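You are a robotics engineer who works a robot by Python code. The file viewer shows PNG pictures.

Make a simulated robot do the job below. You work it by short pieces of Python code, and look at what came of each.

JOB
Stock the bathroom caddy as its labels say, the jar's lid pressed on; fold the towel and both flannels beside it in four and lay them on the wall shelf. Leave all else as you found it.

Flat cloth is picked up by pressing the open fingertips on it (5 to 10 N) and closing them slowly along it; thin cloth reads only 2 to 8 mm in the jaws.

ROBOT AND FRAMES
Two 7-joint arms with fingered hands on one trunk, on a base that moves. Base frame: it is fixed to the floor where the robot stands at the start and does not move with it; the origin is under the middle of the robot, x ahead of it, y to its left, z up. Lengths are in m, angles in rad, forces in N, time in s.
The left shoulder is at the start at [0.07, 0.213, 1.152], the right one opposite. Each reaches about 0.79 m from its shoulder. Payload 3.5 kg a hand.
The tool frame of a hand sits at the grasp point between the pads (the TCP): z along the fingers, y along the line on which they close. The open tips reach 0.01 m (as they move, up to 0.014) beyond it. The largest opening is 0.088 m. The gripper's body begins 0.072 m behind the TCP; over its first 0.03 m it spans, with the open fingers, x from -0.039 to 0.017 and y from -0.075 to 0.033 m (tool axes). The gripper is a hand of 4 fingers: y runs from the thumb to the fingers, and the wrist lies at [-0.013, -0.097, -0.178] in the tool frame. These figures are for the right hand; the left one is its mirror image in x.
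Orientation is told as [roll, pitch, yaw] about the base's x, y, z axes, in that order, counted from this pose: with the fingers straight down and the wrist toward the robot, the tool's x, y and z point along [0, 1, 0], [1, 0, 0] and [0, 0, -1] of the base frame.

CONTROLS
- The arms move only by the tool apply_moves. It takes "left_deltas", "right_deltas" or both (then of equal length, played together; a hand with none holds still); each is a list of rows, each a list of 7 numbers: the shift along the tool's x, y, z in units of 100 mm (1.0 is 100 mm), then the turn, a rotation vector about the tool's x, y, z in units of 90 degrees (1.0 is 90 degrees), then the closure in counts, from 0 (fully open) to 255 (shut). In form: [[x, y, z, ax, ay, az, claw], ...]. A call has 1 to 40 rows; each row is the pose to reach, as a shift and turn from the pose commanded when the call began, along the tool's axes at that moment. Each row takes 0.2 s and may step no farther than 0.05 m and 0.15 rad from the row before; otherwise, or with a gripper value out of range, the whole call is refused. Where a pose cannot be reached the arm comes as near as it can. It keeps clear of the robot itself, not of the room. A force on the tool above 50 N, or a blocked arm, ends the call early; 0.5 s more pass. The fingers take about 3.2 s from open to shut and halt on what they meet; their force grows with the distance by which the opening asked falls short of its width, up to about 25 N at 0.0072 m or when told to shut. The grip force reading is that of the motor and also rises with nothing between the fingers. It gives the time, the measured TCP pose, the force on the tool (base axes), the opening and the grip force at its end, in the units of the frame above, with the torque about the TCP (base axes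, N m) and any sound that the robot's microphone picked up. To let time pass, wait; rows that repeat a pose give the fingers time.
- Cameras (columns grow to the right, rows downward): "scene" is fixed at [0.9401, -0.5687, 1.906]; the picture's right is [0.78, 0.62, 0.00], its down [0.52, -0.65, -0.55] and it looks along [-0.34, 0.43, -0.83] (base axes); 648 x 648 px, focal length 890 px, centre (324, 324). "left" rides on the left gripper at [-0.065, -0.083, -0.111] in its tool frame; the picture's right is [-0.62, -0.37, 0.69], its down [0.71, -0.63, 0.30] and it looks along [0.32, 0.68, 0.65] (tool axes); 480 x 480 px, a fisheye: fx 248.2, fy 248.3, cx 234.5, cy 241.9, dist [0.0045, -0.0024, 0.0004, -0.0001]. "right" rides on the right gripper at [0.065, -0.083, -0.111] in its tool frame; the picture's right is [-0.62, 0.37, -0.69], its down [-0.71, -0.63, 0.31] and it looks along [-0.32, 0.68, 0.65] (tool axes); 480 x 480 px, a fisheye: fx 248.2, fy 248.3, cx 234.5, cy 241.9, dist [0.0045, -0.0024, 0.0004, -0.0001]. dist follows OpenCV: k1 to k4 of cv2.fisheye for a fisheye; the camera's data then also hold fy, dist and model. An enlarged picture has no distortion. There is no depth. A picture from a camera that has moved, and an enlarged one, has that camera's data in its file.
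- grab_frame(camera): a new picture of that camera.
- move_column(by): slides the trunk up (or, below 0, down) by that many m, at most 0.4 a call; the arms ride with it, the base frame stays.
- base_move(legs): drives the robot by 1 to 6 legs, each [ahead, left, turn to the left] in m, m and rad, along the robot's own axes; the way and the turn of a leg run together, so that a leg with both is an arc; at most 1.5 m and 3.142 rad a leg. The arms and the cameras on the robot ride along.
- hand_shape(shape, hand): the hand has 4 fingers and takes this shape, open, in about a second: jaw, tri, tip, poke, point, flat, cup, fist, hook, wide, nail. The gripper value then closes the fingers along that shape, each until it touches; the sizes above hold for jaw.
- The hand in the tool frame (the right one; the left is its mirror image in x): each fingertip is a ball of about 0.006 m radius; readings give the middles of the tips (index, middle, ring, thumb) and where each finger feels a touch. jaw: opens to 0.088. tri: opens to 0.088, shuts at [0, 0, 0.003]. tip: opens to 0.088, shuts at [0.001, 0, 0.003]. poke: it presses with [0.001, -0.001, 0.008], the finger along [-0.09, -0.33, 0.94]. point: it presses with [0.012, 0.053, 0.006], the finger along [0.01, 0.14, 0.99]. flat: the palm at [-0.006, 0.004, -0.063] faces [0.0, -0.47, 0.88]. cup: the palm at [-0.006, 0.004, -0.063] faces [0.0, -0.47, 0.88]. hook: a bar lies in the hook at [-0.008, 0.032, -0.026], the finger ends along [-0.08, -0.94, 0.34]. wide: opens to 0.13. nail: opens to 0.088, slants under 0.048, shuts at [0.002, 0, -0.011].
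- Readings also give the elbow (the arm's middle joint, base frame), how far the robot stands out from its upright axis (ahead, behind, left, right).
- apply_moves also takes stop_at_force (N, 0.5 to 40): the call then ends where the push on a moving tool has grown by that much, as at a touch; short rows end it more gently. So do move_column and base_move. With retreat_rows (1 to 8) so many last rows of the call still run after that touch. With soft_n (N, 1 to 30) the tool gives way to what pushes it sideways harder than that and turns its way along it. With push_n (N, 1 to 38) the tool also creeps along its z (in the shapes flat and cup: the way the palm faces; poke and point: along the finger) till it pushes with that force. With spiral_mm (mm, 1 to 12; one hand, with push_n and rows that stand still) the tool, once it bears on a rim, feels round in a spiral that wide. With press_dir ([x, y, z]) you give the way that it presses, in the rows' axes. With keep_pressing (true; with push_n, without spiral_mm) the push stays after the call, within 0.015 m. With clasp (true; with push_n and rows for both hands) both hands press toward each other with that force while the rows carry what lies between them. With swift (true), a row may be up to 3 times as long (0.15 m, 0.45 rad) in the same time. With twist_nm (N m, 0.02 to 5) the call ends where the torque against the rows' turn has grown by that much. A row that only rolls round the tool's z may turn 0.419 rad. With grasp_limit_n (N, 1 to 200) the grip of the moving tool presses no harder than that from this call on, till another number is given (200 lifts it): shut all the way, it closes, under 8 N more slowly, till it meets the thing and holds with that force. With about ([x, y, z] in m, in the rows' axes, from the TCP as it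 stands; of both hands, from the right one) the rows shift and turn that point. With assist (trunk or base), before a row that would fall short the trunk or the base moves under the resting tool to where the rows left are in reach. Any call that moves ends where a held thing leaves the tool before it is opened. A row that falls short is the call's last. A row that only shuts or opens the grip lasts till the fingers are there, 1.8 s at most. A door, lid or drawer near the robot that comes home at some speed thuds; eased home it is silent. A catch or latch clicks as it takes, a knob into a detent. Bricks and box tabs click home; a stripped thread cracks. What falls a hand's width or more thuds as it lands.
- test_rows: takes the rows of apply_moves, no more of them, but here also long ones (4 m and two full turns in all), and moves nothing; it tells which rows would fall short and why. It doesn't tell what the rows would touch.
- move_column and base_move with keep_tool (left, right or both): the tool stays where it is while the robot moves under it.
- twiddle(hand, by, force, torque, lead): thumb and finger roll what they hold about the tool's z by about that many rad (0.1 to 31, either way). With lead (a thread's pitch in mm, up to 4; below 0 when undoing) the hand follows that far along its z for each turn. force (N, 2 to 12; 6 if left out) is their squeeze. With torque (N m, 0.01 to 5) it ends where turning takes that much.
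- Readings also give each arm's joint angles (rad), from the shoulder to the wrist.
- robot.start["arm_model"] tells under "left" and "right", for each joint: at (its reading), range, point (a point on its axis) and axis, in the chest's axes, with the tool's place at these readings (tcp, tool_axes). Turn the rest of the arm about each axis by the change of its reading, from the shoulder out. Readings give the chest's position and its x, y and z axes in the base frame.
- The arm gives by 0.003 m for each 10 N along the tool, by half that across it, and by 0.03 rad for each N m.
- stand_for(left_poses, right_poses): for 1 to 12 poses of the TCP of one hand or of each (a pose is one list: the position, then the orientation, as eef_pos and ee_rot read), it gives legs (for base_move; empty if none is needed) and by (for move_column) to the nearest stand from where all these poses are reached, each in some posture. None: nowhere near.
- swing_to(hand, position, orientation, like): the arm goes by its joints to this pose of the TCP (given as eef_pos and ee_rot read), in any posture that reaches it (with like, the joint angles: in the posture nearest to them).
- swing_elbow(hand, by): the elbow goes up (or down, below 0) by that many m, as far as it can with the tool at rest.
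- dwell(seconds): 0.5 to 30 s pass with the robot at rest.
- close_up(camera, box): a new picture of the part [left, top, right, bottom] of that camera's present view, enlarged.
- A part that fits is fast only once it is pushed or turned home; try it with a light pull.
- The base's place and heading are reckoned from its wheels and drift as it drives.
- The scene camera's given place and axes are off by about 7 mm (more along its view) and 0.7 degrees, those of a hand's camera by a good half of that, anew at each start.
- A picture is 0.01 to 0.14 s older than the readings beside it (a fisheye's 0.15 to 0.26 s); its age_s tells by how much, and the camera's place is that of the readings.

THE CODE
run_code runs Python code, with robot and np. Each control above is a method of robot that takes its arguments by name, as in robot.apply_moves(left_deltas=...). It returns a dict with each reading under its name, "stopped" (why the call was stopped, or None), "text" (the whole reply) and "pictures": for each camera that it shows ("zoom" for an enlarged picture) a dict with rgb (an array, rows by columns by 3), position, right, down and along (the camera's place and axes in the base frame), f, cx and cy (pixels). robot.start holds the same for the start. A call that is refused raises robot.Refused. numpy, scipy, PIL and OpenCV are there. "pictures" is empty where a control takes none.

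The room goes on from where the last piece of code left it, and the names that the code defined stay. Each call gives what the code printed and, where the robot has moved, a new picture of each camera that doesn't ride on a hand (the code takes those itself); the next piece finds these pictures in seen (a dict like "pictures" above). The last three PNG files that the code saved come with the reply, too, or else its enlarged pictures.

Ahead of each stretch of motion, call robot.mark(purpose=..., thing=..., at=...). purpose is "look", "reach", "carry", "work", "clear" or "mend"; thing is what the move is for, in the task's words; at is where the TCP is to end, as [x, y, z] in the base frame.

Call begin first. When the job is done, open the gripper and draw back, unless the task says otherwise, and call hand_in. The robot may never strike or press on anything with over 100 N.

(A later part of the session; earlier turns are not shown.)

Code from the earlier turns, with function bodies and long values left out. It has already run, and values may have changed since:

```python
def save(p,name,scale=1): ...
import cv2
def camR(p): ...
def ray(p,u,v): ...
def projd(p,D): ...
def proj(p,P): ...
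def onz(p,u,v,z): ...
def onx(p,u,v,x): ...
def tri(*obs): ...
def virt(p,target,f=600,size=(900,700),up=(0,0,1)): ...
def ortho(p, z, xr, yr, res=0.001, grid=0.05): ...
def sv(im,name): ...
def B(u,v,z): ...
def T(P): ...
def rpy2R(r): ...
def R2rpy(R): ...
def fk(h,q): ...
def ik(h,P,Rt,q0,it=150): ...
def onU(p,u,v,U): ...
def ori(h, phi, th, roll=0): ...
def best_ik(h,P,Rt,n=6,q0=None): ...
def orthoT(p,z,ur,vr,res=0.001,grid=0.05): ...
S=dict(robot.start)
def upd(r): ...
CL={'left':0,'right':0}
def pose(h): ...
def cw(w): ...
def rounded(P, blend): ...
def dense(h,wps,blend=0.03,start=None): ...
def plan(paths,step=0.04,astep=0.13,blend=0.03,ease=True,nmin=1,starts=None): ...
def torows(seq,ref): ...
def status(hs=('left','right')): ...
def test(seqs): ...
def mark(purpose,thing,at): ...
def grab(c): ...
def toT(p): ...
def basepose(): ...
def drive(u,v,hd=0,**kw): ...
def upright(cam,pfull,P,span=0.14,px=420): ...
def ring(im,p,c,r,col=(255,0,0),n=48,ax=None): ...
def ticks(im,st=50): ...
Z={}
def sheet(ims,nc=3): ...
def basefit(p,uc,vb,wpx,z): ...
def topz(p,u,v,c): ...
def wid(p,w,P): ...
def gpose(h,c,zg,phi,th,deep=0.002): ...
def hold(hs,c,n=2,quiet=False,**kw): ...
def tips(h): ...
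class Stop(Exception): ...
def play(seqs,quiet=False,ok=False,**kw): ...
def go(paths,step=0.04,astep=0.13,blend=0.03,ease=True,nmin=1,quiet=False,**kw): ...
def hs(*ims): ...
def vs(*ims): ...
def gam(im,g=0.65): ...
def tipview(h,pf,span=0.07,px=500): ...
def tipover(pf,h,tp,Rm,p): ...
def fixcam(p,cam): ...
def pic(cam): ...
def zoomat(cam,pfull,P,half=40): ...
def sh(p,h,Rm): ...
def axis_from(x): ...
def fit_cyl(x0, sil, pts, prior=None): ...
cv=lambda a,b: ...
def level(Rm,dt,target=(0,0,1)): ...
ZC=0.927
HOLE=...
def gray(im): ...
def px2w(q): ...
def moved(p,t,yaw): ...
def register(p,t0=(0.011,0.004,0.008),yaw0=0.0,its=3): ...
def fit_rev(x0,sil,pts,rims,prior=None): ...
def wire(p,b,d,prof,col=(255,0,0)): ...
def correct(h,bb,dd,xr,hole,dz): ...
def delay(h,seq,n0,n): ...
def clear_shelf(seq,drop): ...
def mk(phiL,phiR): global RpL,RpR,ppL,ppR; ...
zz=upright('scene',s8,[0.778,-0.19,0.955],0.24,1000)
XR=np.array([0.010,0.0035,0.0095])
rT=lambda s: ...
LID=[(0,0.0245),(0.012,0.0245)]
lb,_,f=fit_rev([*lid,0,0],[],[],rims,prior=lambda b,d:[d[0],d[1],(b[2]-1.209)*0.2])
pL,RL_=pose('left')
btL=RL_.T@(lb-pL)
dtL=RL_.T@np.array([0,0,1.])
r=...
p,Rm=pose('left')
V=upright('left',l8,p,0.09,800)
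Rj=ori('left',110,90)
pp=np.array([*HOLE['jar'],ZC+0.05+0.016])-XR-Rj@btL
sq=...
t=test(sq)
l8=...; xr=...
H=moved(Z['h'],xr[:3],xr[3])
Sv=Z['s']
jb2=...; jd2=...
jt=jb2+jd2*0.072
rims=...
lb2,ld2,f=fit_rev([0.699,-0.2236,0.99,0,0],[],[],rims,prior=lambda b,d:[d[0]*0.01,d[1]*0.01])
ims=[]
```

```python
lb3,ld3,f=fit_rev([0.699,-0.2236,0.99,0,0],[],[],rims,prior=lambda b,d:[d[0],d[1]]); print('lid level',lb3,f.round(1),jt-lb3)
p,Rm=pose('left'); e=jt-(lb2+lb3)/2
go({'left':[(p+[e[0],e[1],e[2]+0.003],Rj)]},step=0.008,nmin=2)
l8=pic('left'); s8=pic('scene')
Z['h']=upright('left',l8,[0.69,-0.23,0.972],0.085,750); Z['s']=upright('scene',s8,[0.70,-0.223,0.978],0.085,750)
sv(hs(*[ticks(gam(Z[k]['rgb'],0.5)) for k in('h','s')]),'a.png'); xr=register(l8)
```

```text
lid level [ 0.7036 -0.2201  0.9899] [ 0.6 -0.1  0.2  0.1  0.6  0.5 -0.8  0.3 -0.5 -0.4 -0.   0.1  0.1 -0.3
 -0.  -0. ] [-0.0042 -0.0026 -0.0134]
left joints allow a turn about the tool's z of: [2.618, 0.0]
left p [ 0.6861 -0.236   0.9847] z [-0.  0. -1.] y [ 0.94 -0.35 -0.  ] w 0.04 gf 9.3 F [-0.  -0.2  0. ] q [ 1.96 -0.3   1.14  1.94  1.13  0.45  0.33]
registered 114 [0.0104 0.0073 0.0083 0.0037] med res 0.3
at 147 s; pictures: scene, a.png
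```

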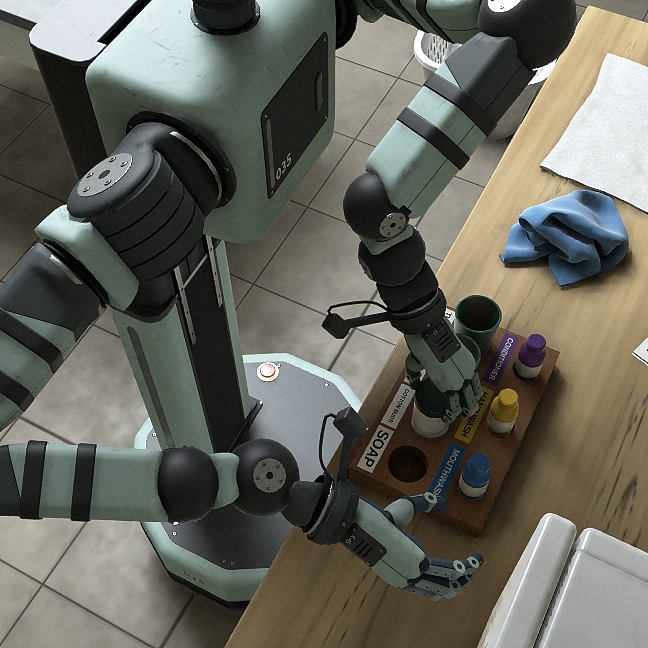

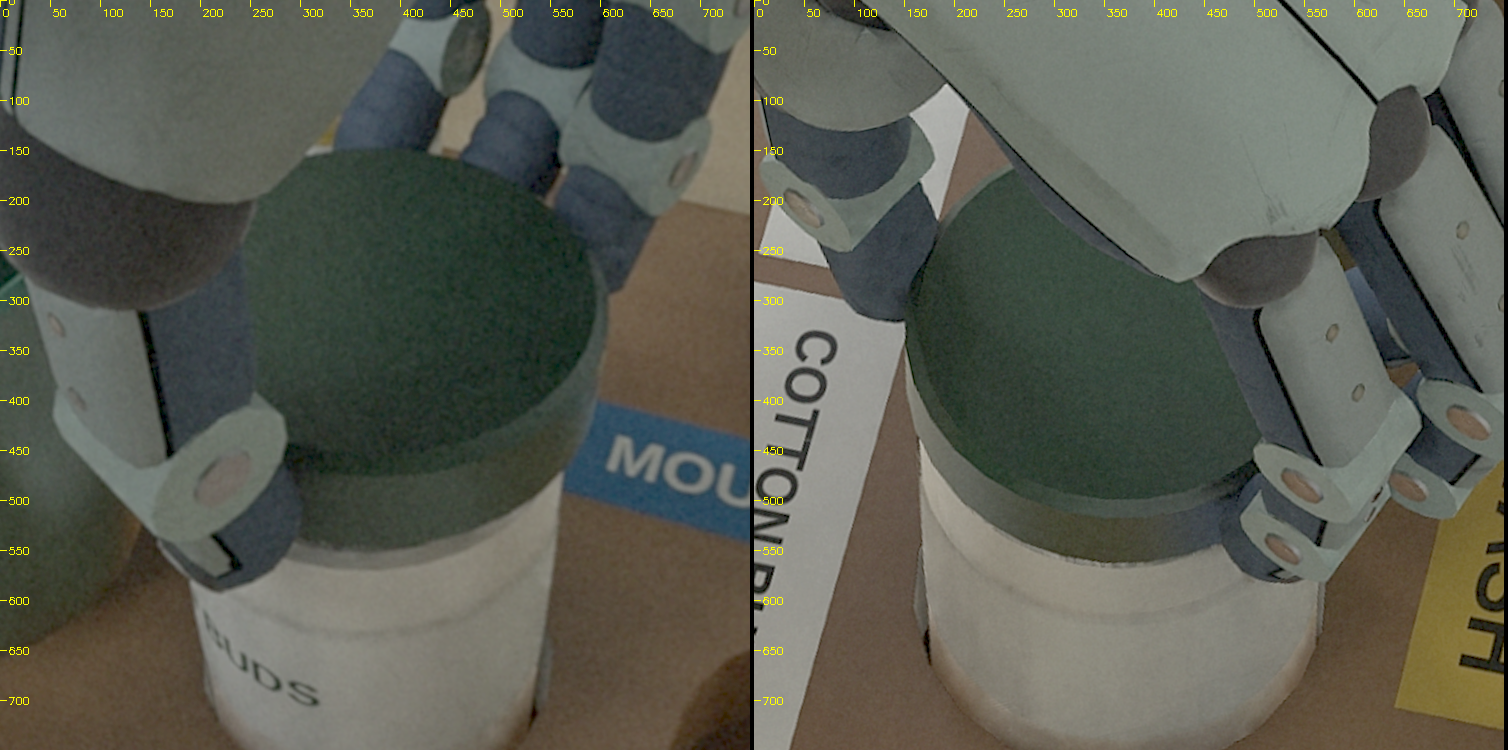

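```python
p,Rm=pose('left'); mark('work','jar lid',p-[0,0,0.011])
r=go({'left':[(p+[0,0.0005,-0.012],Rj)]},step=0.002,stop_at_force=8)
print(r['left_fingertips'])
s8=pic('scene'); l8=pic('left')
Z['h']=upright('left',l8,[0.69,-0.23,0.968],0.085,750); Z['s']=upright('scene',s8,[0.70,-0.223,0.978],0.085,750)
sv(hs(*[ticks(gam(Z[k]['rgb'],0.5)) for k in('h','s')]),'a.png')
```

```text
STOPPED stopped in row 6 (left hand): the force on the tool changed by as much as was asked; the commanded pose now lies on the row's line, as far along as the tool got
left joints allow a turn about the tool's z of: [2.618, 0.0]|stopped in row 6 (left hand): the force on the tool changed by as much as was asked; the commanded pose now lies on the row's line, as far along as the tool got
left p [ 0.6865 -0.2361  0.9824] z [ 0. -0. -1.] y [ 0.94 -0.34  0.  ] w 0.0403 gf 13.2 F [0.2 0.5 2.6] q [ 1.96 -0.31  1.13  1.94  1.13  0.46  0.34]
[[-0.0053, 0.0249, 0.0031], [0.009, 0.0277, 0.0026], [0.0235, 0.0218, 0.0003], [-0.0002, -0.0281, 0.0019]]
at 149 s; pictures: scene, a.png
```

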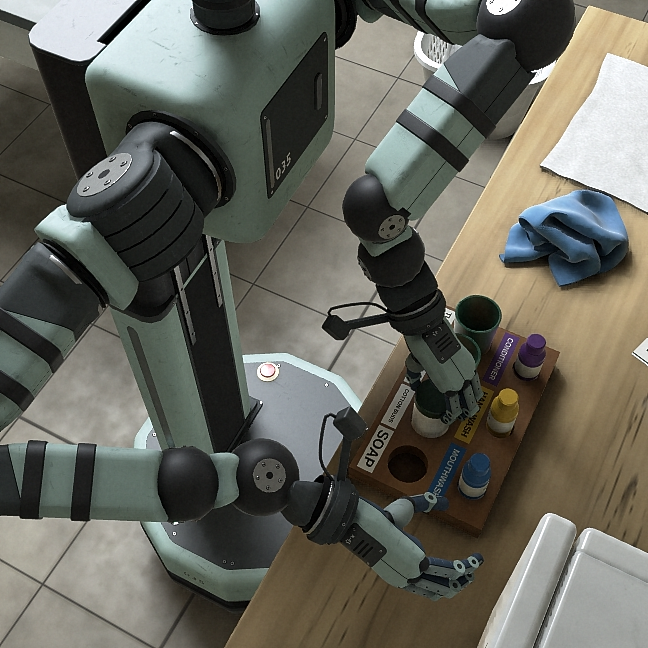

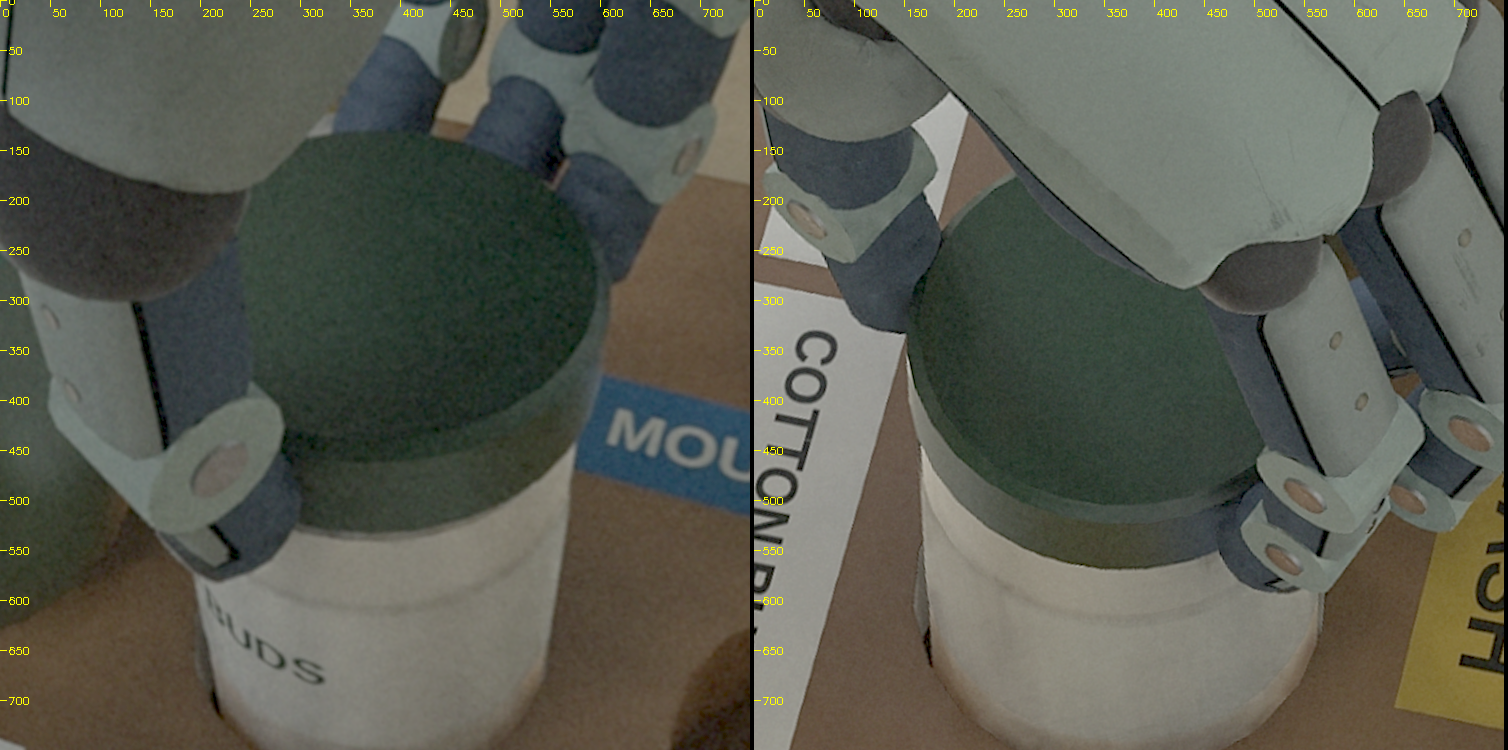

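```python
r=hold('left',255,10,grasp_limit_n=25,push_n=20)
print(r['text'])
s8=pic('scene'); l8=pic('left')
Z['h']=upright('left',l8,[0.69,-0.23,0.968],0.085,750); Z['s']=upright('scene',s8,[0.70,-0.223,0.978],0.085,750)
sv(hs(*[ticks(gam(Z[k]['rgb'],0.5)) for k in('h','s')]),'a.png')
```

```text
heard: snap
left p [ 0.6868 -0.2367  0.9792] z [ 0.01 -0.   -1.  ] y [ 0.94 -0.34  0.01] w 0.0362 gf 25.2 F [-1.7  0.8 19.2] q [ 1.95 -0.32  1.12  1.93  1.12  0.47  0.33]
t: 151.0
left_eef_pos: [0.7188, -0.1049, 0.9792]
left_ee_rot: [-0.002, -0.009, -0.157]
left_ft_force: [-1.8, 0.5, 19.2]
left_mean force: [-1.01, 0.44, 16.97]
left_moment: [0.05, 0.05, 0.01]
left_grip_width: 0.0362
left_grasp_force: 25.2
left_shape: jaw
left_fingertips: [[-0.0057, 0.0239, 0.0023], [0.0101, 0.026, 0.0016], [0.0225, 0.02, 0.0002], [-0.0002, -0.0281, 0.0019]]
left_touch: [[-0.0059, 0.0215, 0.0029], [0.0096, 0.0226, 0.0023], [0.0212, 0.0172, 0.0], [0.0017, -0.0241, 0.0015]]
left_joint angles: [1.95, -0.316, 1.122, 1.927, 1.122, 0.469, 0.333]
left_elbow: [0.6408, 0.0971, 1.3541]
right_eef_pos: [0.8321, -0.2614, 1.0697]
right_ee_rot: [1.052, 0.003, -0.513]
right_ft_force: [-0.9, -1.3, -2.3]
right_mean force: [-0.93, -1.31, -2.22]
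right_moment: [0.22, -0.32, 0.14]
right_grip_width: 0.0499
right_grasp_force: 0.0
right_shape: jaw
right_fingertips: [[0.0052, 0.0313, 0.0037], [-0.0103, 0.0317, 0.0036], [-0.0223, 0.0311, 0.0006], [-0.0005, -0.0312, 0.0019]]
right_joint angles: [2.087, 1.833, 0.66, 2.381, 0.073, 0.51, -0.557]
right_elbow: [0.457, -0.546, 1.2161]
left joints allow a turn about the tool's z of: [2.618, 0.0]
trunk travel left (down, up): [-0.828, 0.012]
robot x, y, heading: [0.3362, -0.0584, 0.184]
stands out: [0.48, 0.26, 0.28, 0.58]
chest position: [0.3366, -0.0591, 1.2651]
chest axes: [[0.9834, 0.1815, 0.0001], [-0.1815, 0.9834, 0.0014], [0.0002, -0.0014, 1.0]]
heard: snap
at 151 s; pictures: scene, a.png
```

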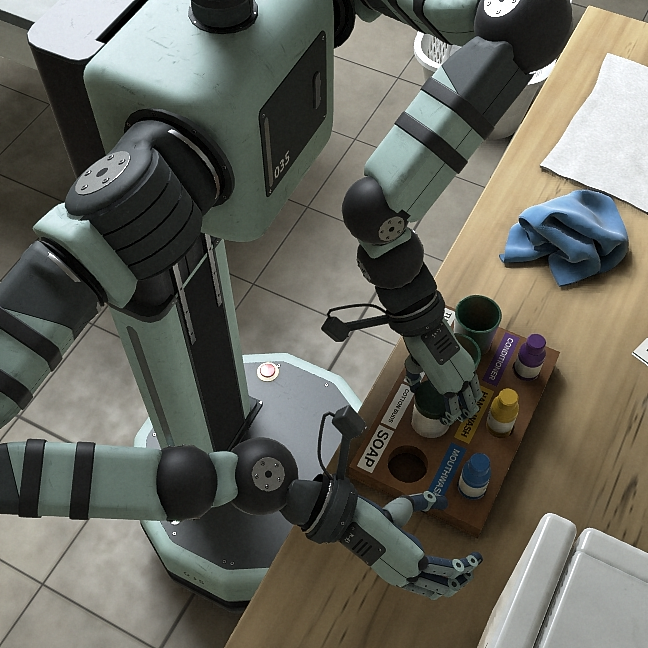

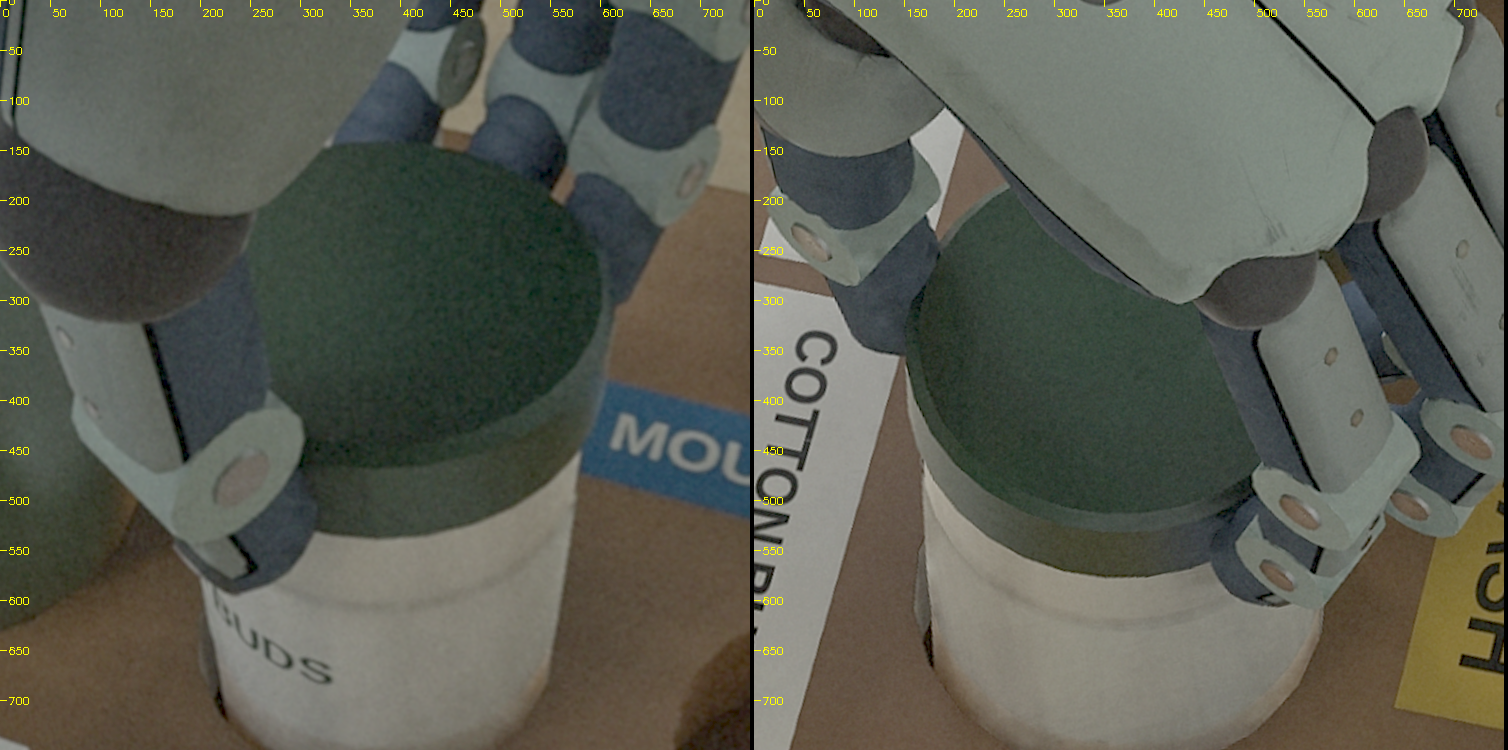

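```python
p,Rm=pose('left'); p_home=p.copy()
r=go({'left':[(p+[0,0,0.008],Rm)]},step=0.003,grasp_limit_n=14)
s8=pic('scene'); A=upright('scene',s8,[0.70,-0.223,0.978],0.085,750)
sv(hs(ticks(gam(Z['s']['rgb'],0.5)),ticks(gam(A['rgb'],0.5))),'a.png')
```

```text
left joints allow a turn about the tool's z of: [2.618, -0.175]
left p [ 0.6864 -0.236   0.9807] z [ 0. -0. -1.] y [ 0.94 -0.34  0.  ] w 0.0381 gf 14.4 F [0.8 0.3 4.5] q [ 1.9  -0.29  1.17  1.93  1.19  0.5   0.32]
at 152 s; pictures: scene, a.png
```

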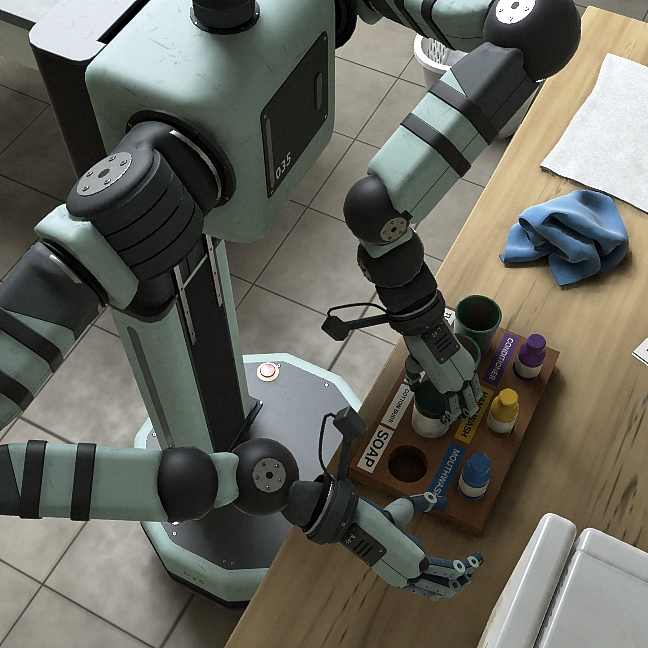

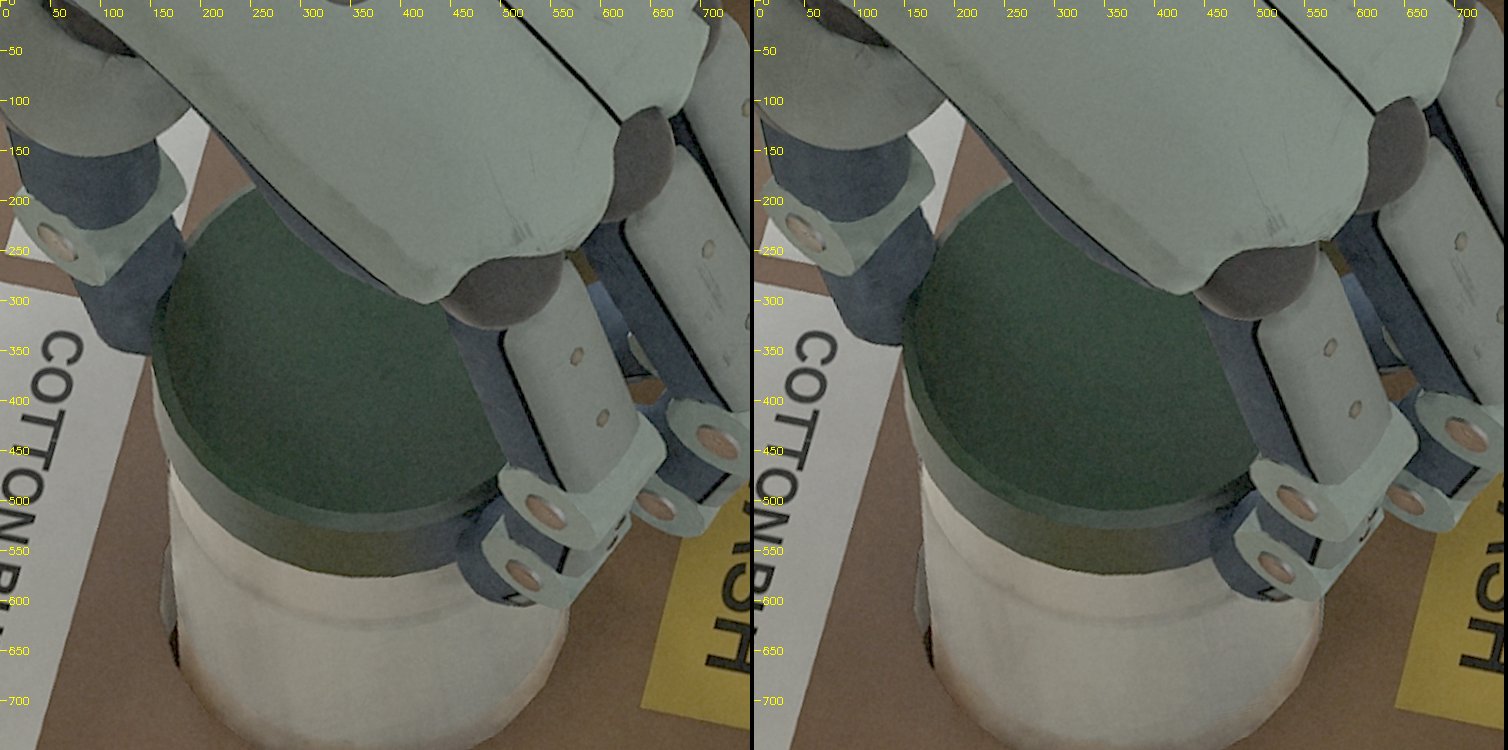

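```python
p,Rm=pose('left'); p_home=p.copy()
r=go({'left':[(p+[0,0,0.008],Rm)]},step=0.003)
s8=pic('scene'); A2=upright('scene',s8,[0.70,-0.223,0.978],0.085,750)
sv(hs(ticks(gam(A['rgb'],0.5)),ticks(gam(A2['rgb'],0.5))),'a.png')
```

```text
left joints allow a turn about the tool's z of: [2.618, -0.175]
left p [ 0.6866 -0.2356  0.9872] z [ 0. -0. -1.] y [ 0.94 -0.34  0.  ] w 0.0384 gf 14.1 F [ 0.   0.2 -0.4] q [ 1.92 -0.28  1.18  1.94  1.2   0.48  0.32]
at 154 s; pictures: scene, a.png
```

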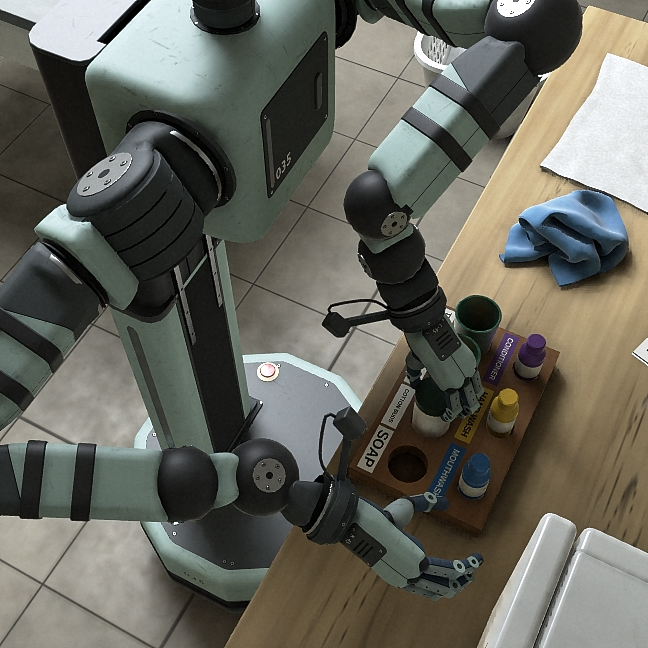

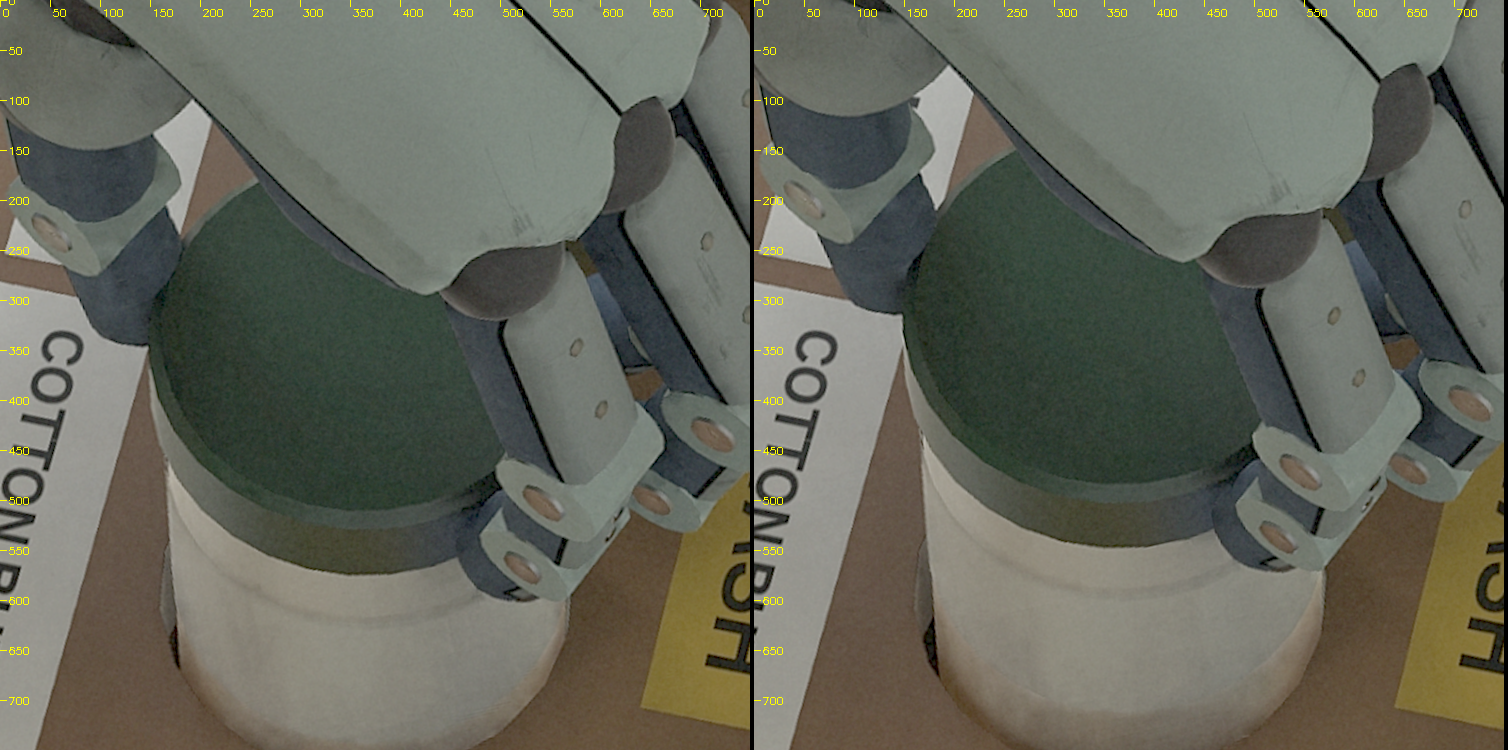

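```python
r=go({'left':[(p_home+[0,0.0003,0.0],Rm)]},step=0.004,quiet=True)
mark('clear','jar lid',p_home+[0,0,0.04]); hold('left',cw(0.056),1,quiet=True)
yp=np.array([*HOLE['hand'],ZC+0.071])-np.array([0.011,0.0075,0.006])+[-0.002,0.001,0.009]
mark('work','hand wash bottle',yp)
go({'left':[(p_home+[0,0,0.035],Rj),(yp+[-0.02,-0.01,0.03],Rj,cw(0.02)),(yp+[0,0,0.012],Rj,cw(0.002))]},step=0.02,blend=0.02)
s8=pic('scene'); l8=pic('left')
sv(hs(gam(upright('left',l8,yp-[0,0,0.02],0.12,700)['rgb']),gam(upright('scene',s8,[0.75,-0.2,0.97],0.22,700)['rgb'])),'a.png'); print(tips('left'))
```

```text
left joints allow a turn about the tool's z of: [2.618, -0.175]
left joints allow a turn about the tool's z of: [2.618, -0.698]
left p [ 0.7646 -0.1973  1.0129] z [ 0.  0. -1.] y [ 0.94 -0.34  0.  ] w 0.0048 gf 4.0 F [-0.2  0.   0.2] q [ 1.94 -0.03  1.16  1.87  1.04  0.42 -0.04]
[[ 0.769  -0.2043  1.0094]
 [ 0.7757 -0.1903  1.0095]
 [ 0.781  -0.1788  1.0122]
 [ 0.7579 -0.195   1.0114]]
at 158 s; pictures: scene, a.png
```

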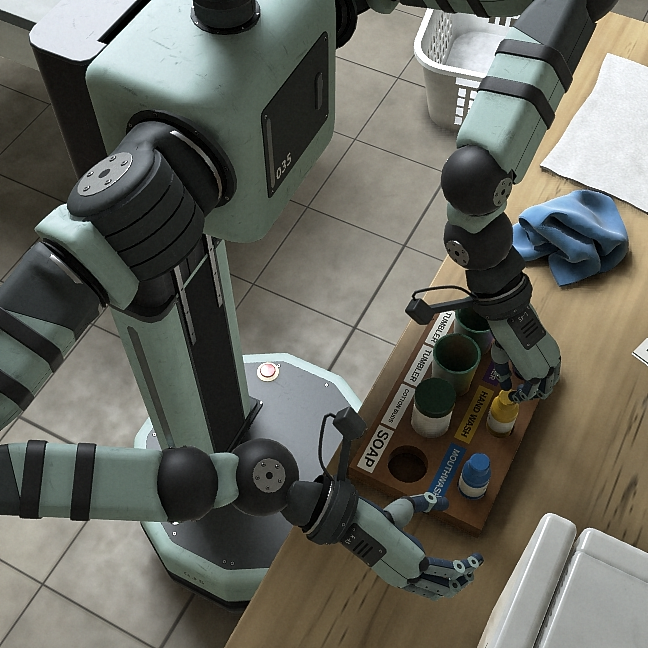

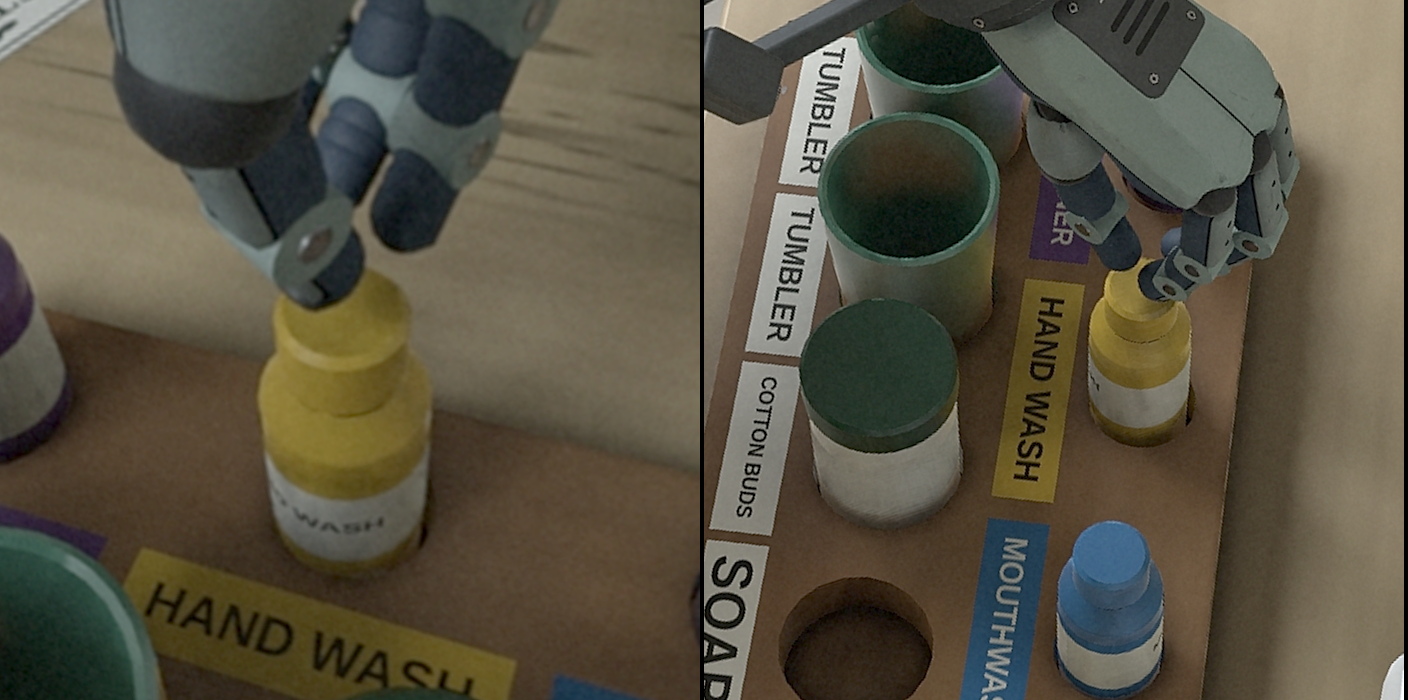

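```python
xr=register(l8)
Hy=moved(upright('left',l8,yp-[0,0,0.02],0.12,700),xr[:3],xr[3])
print('yellow',tri((Hy,343,314),(zz,490,409)))
Hb=moved(upright('left',l8,[0.767,-0.287,0.97],0.1,600),xr[:3],xr[3]); Hp=moved(upright('left',l8,[0.767,-0.107,0.97],0.1,600),xr[:3],xr[3])
sv(hs(ticks(gam(Hb['rgb'])),ticks(gam(Hp['rgb']))),'a.png')
```

```text
registered 95 [0.0096 0.007  0.0066 0.0017] med res 0.23
yellow (array([ 0.7756, -0.1883,  0.9946]), [0.0002, 0.0002])
at 158 s; pictures: a.png
```

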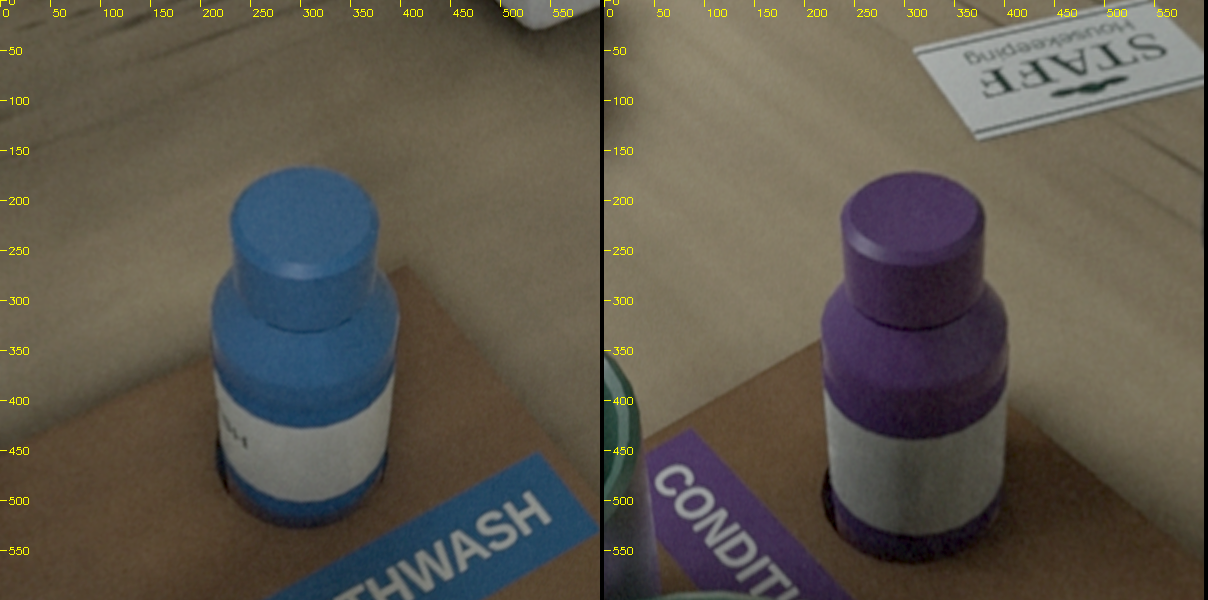

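```python
print('blue',tri((Hb,304,215),(zz,468,762)),'purple',tri((Hp,309,211),(zz,527,99)))
```

```text
blue (array([ 0.7775, -0.281 ,  0.9961]), [0.0, 0.0]) purple (array([ 0.7779, -0.1005,  0.9951]), [0.0003, 0.0003])
at 158 s; pictures: none, as the robot has not moved
```

```python
p,Rm=pose('left')
sq=plan({'left':[(p+[0.01,0.03,0.05],),((0.80,0.10,1.10),ori('left',90,85),cw(0.06))],'right':[((0.83,-0.35,1.20),ori('right',42,38)),((0.87,-0.25,1.29),ori('right',45,42),cw(0.07))]},blend=0.04); t=test(sq)
if 'every row' in t['text']:
    mark('reach','soap',(1.10,0.168,1.243)); play(sq)
    drive(0.319,0.21,-0.003)
    r=upd(robot.hand_shape(shape='tri',hand='right')); CL['right']=0; print(r['right_fingertips'],r['right_grip_width']); status()
    l8=pic('left'); r8=pic('right')
    sv(hs(cv2.resize(gam(l8['rgb']),None,fx=1.6,fy=1.6),cv2.resize(gam(r8['rgb']),None,fx=1.6,fy=1.6)),'b.png')
    SOAP=[(0.003,0.023),(0.034,0.023)]; sb=np.array([1.103,0.168,1.212])
    V=upright('right',r8,sb+[0,0,0.02],0.12,700); sv(ticks(wire(V,sb,np.array([0,0,1.]),SOAP)),'a.png')
```

```text
11 rows: every row is in reach
left fingertips at the last pose, as now bent (base frame): [[0.775, 0.243, 1.097], [0.774, 0.258, 1.095], [0.773, 0.272, 1.097], [0.761, 0.246, 1.097]]
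right fingertips at the last pose, as now bent (base frame): [[0.93, -0.095, 1.292], [0.924, -0.104, 1.281], [0.918, -0.112, 1.273], [0.875, -0.064, 1.289]]
left joints allow a turn about the tool's z of: [3.84, -3.665]|right joints allow a turn about the tool's z of: [3.142, -4.712]
left p [0.8009 0.1002 1.0992] z [ 0.   -0.09 -1.  ] y [ 1.   -0.01  0.  ] w 0.0598 gf 0.2 F [ 0.2 -0.   0.1] q [ 2.24  0.98  1.04  2.19  1.06  0.26 -0.39]
right p [ 0.87   -0.2497  1.2899] z [ 0.53  0.53 -0.67] y [ 0.71 -0.71 -0.  ] w 0.0694 gf 0.1 F [-1.  -1.3 -1.4] q [2.5  0.63 1.16 2.05 1.19 0.27 0.89]
base [ 0.3206  0.2078 -0.01  ] None
[[0.0069, 0.0494, 0.0013], [-0.0079, 0.0484, 0.0023], [-0.021, -0.005, -0.0431], [-0.0001, -0.0505, 0.0013]] 0.0861
left p [0.8022 0.4241 1.099 ] z [ 0.   -0.09 -1.  ] y [ 1.   -0.01  0.  ] w 0.0598 gf 0.0 F [ 0.4 -0.2  0.2] q [ 2.24  0.98  1.04  2.19  1.06  0.26 -0.39]
right p [0.8692 0.0741 1.2898] z [ 0.53  0.52 -0.67] y [ 0.7  -0.71 -0.  ] w 0.0861 gf 0.0 F [-1.  -0.9 -1.5] q [2.5  0.62 1.16 2.05 1.19 0.27 0.89]
at 165 s; pictures: scene, b.png, a.png
```

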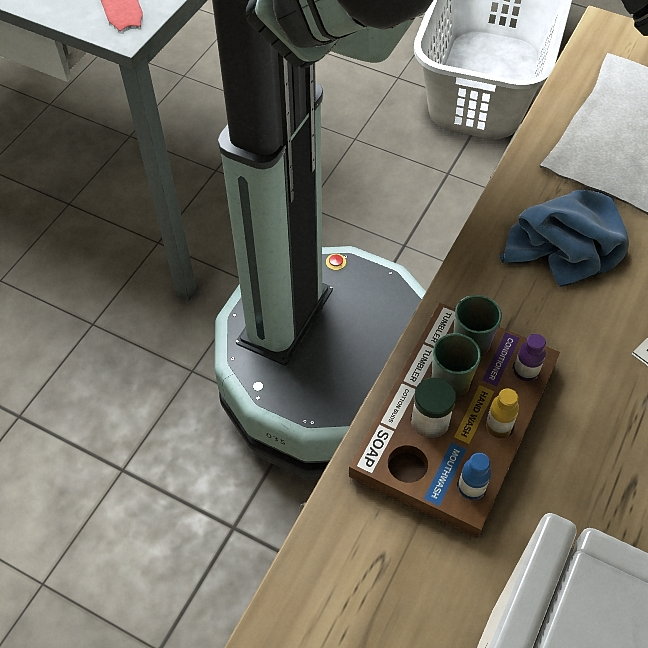

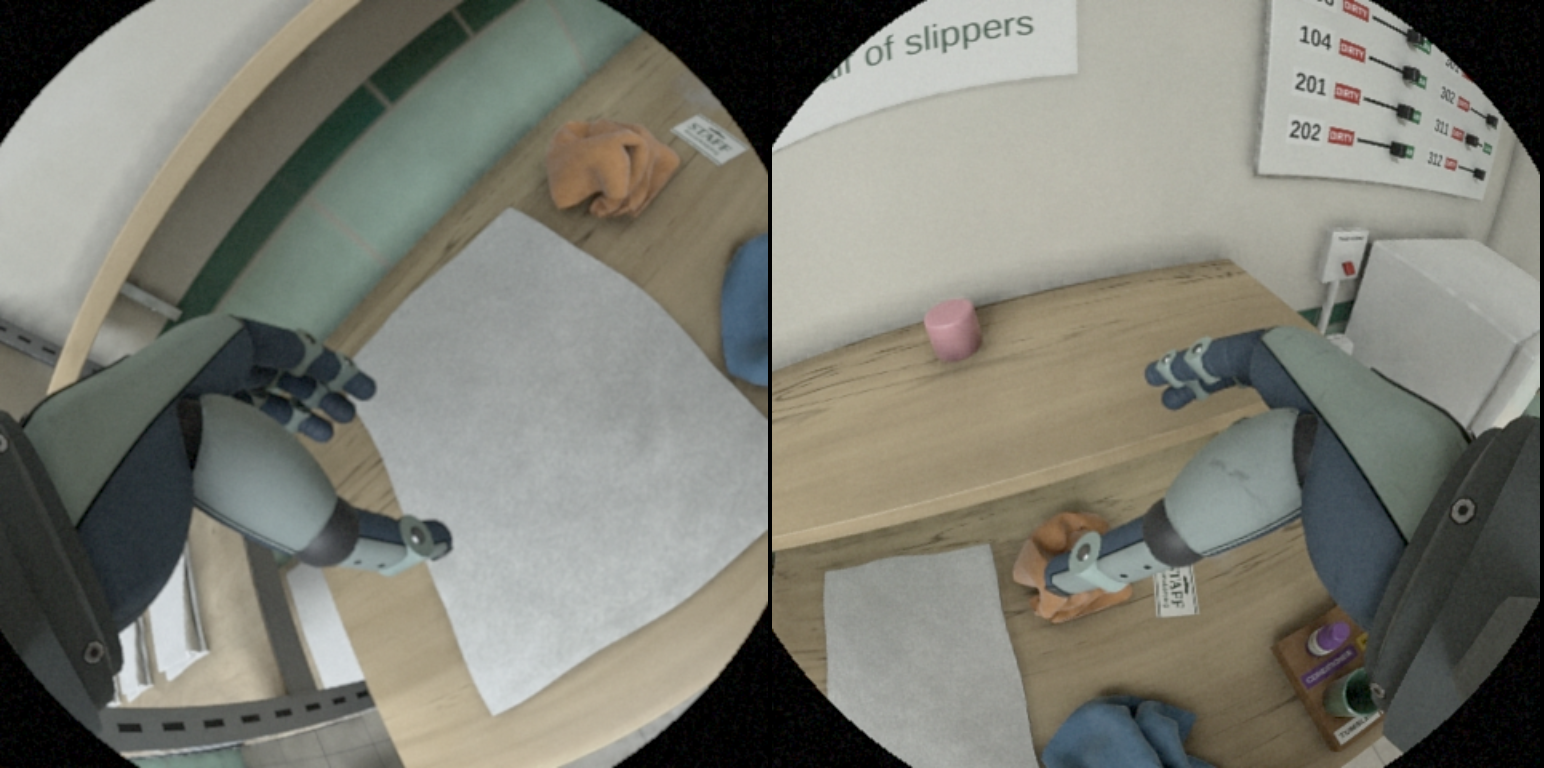

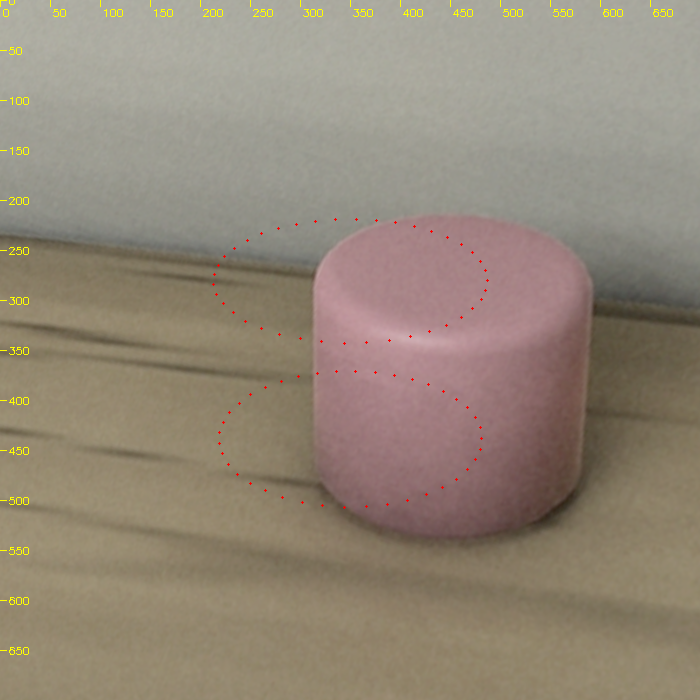

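```python
sb,_,f=fit_rev([*sb,0,0],[(V,*q,0.023) for q in [(314,300),(314,450),(592,300),(582,455)]],[(V,453,272,0.037)],[(V,448,538,0.001,0.022)],prior=lambda b,d:[d[0],d[1],(b[2]-1.212)*0.5]); print(sb,f.round(1))
lT=l8
for th in (52,48,44,40):
    gr,Rr,ar=gpose('right',sb,sb[2]+0.030,46,th,-0.001)
    print(th); t=test(plan({'right':[(gr-Rr[:,2]*0.06,Rr,cw(0.066)),(gr,)]}))
```

```text
[1.0994 0.15   1.2126] [-0.1  0.1 -0.  -0.1 -0.4 -0.  -0.7  0.7  0.  -0.   0.3]
52
9 rows: every row is in reach
right fingertips at the last pose, as now bent (base frame): [[1.096, 0.33, 1.246], [1.09, 0.321, 1.236], [1.023, 0.319, 1.264], [1.01, 0.38, 1.243]]
48
9 rows: every row is in reach
right fingertips at the last pose, as now bent (base frame): [[1.096, 0.33, 1.247], [1.091, 0.321, 1.236], [1.022, 0.318, 1.261], [1.01, 0.38, 1.243]]
44
9 rows: every row is in reach
right fingertips at the last pose, as now bent (base frame): [[1.096, 0.33, 1.247], [1.091, 0.322, 1.236], [1.022, 0.317, 1.258], [1.01, 0.38, 1.243]]
40
9 rows: every row is in reach
right fingertips at the last pose, as now bent (base frame): [[1.096, 0.33, 1.248], [1.091, 0.322, 1.236], [1.021, 0.316, 1.255], [1.01, 0.38, 1.243]]
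at 165 s; pictures: scene
```

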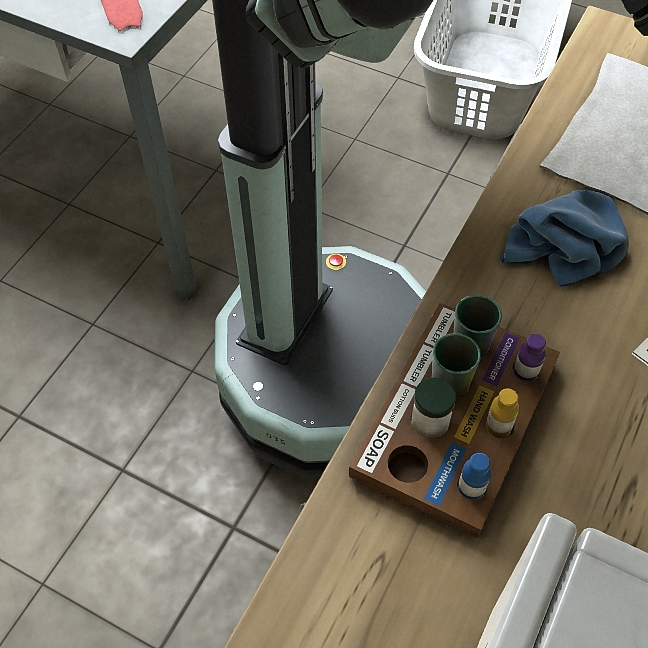

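```python
gr,Rr,ar=gpose('right',sb,sb[2]+0.028,46,52,-0.001)
mark('reach','soap',gr)
go({'right':[(gr-Rr[:,2]*0.055,Rr,cw(0.066))]})
r8=pic('right'); V=upright('right',r8,sb+[0,0,0.02],0.10,700); sv(ticks(wire(V,sb,np.array([0,0,1.]),SOAP)),'a.png')
```

```text
right joints allow a turn about the tool's z of: [0.0, 0.0]
right p [1.0772 0.1265 1.2853] z [ 0.43  0.44 -0.79] y [ 0.72 -0.69  0.  ] w 0.0694 gf 5.3 F [-0.5 -1.  -0.8] q [ 2.05 -0.17  0.77  0.37  0.91 -0.41  0.24]
at 168 s; pictures: scene, a.png
```

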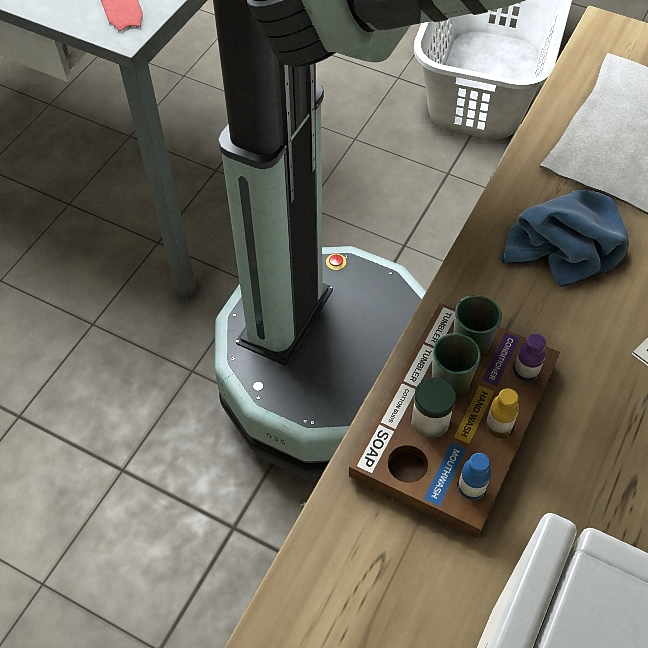

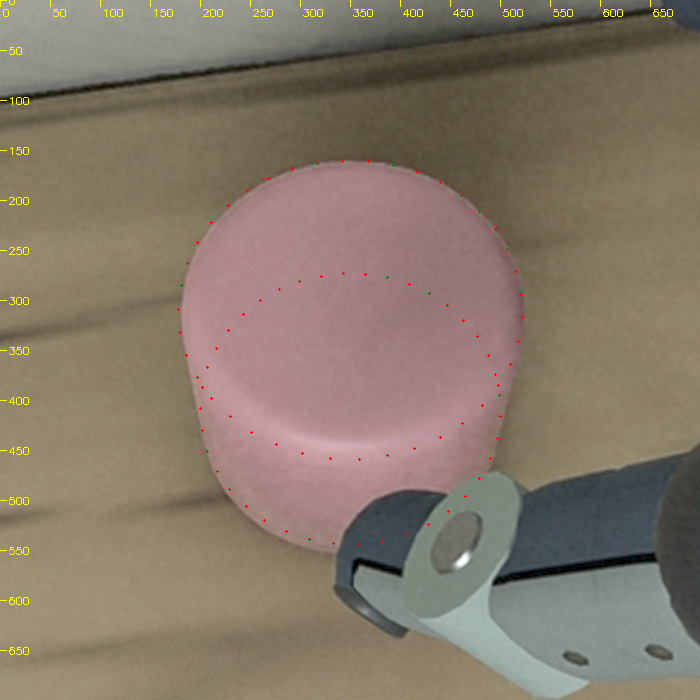

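```python
gr[2]-=0.001
go({'right':[(gr,Rr,cw(0.062))]},step=0.02,quiet=True)
r=hold('right',255,2,grasp_limit_n=12); print(r['right_fingertips'],r.get('right_touch'))
pR,RR_=pose('right'); btR=RR_.T@(sb-pR); dtR=RR_.T@np.array([0,0,1.])
mark('carry','soap',(0.69,-0.295,0.96))
if S['right_grip_width']>0.03:
    r=go({'right':[(pR+[-0.01,-0.003,0.018],)]},step=0.007); print(r['right_fingertips'],r.get('right_touch'))
r8=pic('right'); p,Rm=pose('right'); V=upright('right',r8,p-[0,0,0.01],0.10,700)
sv(ticks(wire(V,p+Rm@btR,Rm@dtR,SOAP)),'a.png')
```

```text
right joints allow a turn about the tool's z of: [0.0, 0.0]
right p [1.0995 0.1497 1.2389] z [ 0.43  0.44 -0.79] y [ 0.72 -0.69  0.  ] w 0.0374 gf 11.9 F [-0.3 -0.9 -0.7] q [ 1.91 -0.28  0.32  0.26  0.6  -0.64  0.63]
[[0.0076, 0.024, 0.0028], [-0.0073, 0.0246, 0.0028], [-0.0209, -0.007, -0.0532], [0.001, -0.0274, 0.0031]] [[0.0059, 0.021, 0.0029], [-0.0064, 0.0212, 0.0037], None, [0.0001, -0.0226, 0.003]]
right joints allow a turn about the tool's z of: [0.0, -1.571]
right p [1.0864 0.1455 1.258 ] z [ 0.43  0.44 -0.79] y [ 0.72 -0.7   0.  ] w 0.0374 gf 11.5 F [-0.4 -0.2 -1.8] q [ 2.08 -0.2   0.46  0.54  0.65 -0.5   0.61]
[[0.0076, 0.024, 0.0028], [-0.0073, 0.0246, 0.0028], [-0.0206, -0.004, -0.055], [0.0009, -0.0274, 0.0017]] [[0.0063, 0.0198, 0.0032], [-0.0056, 0.0207, 0.0046], None, [0.0012, -0.0227, 0.0031]]
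at 174 s; pictures: scene, a.png
```

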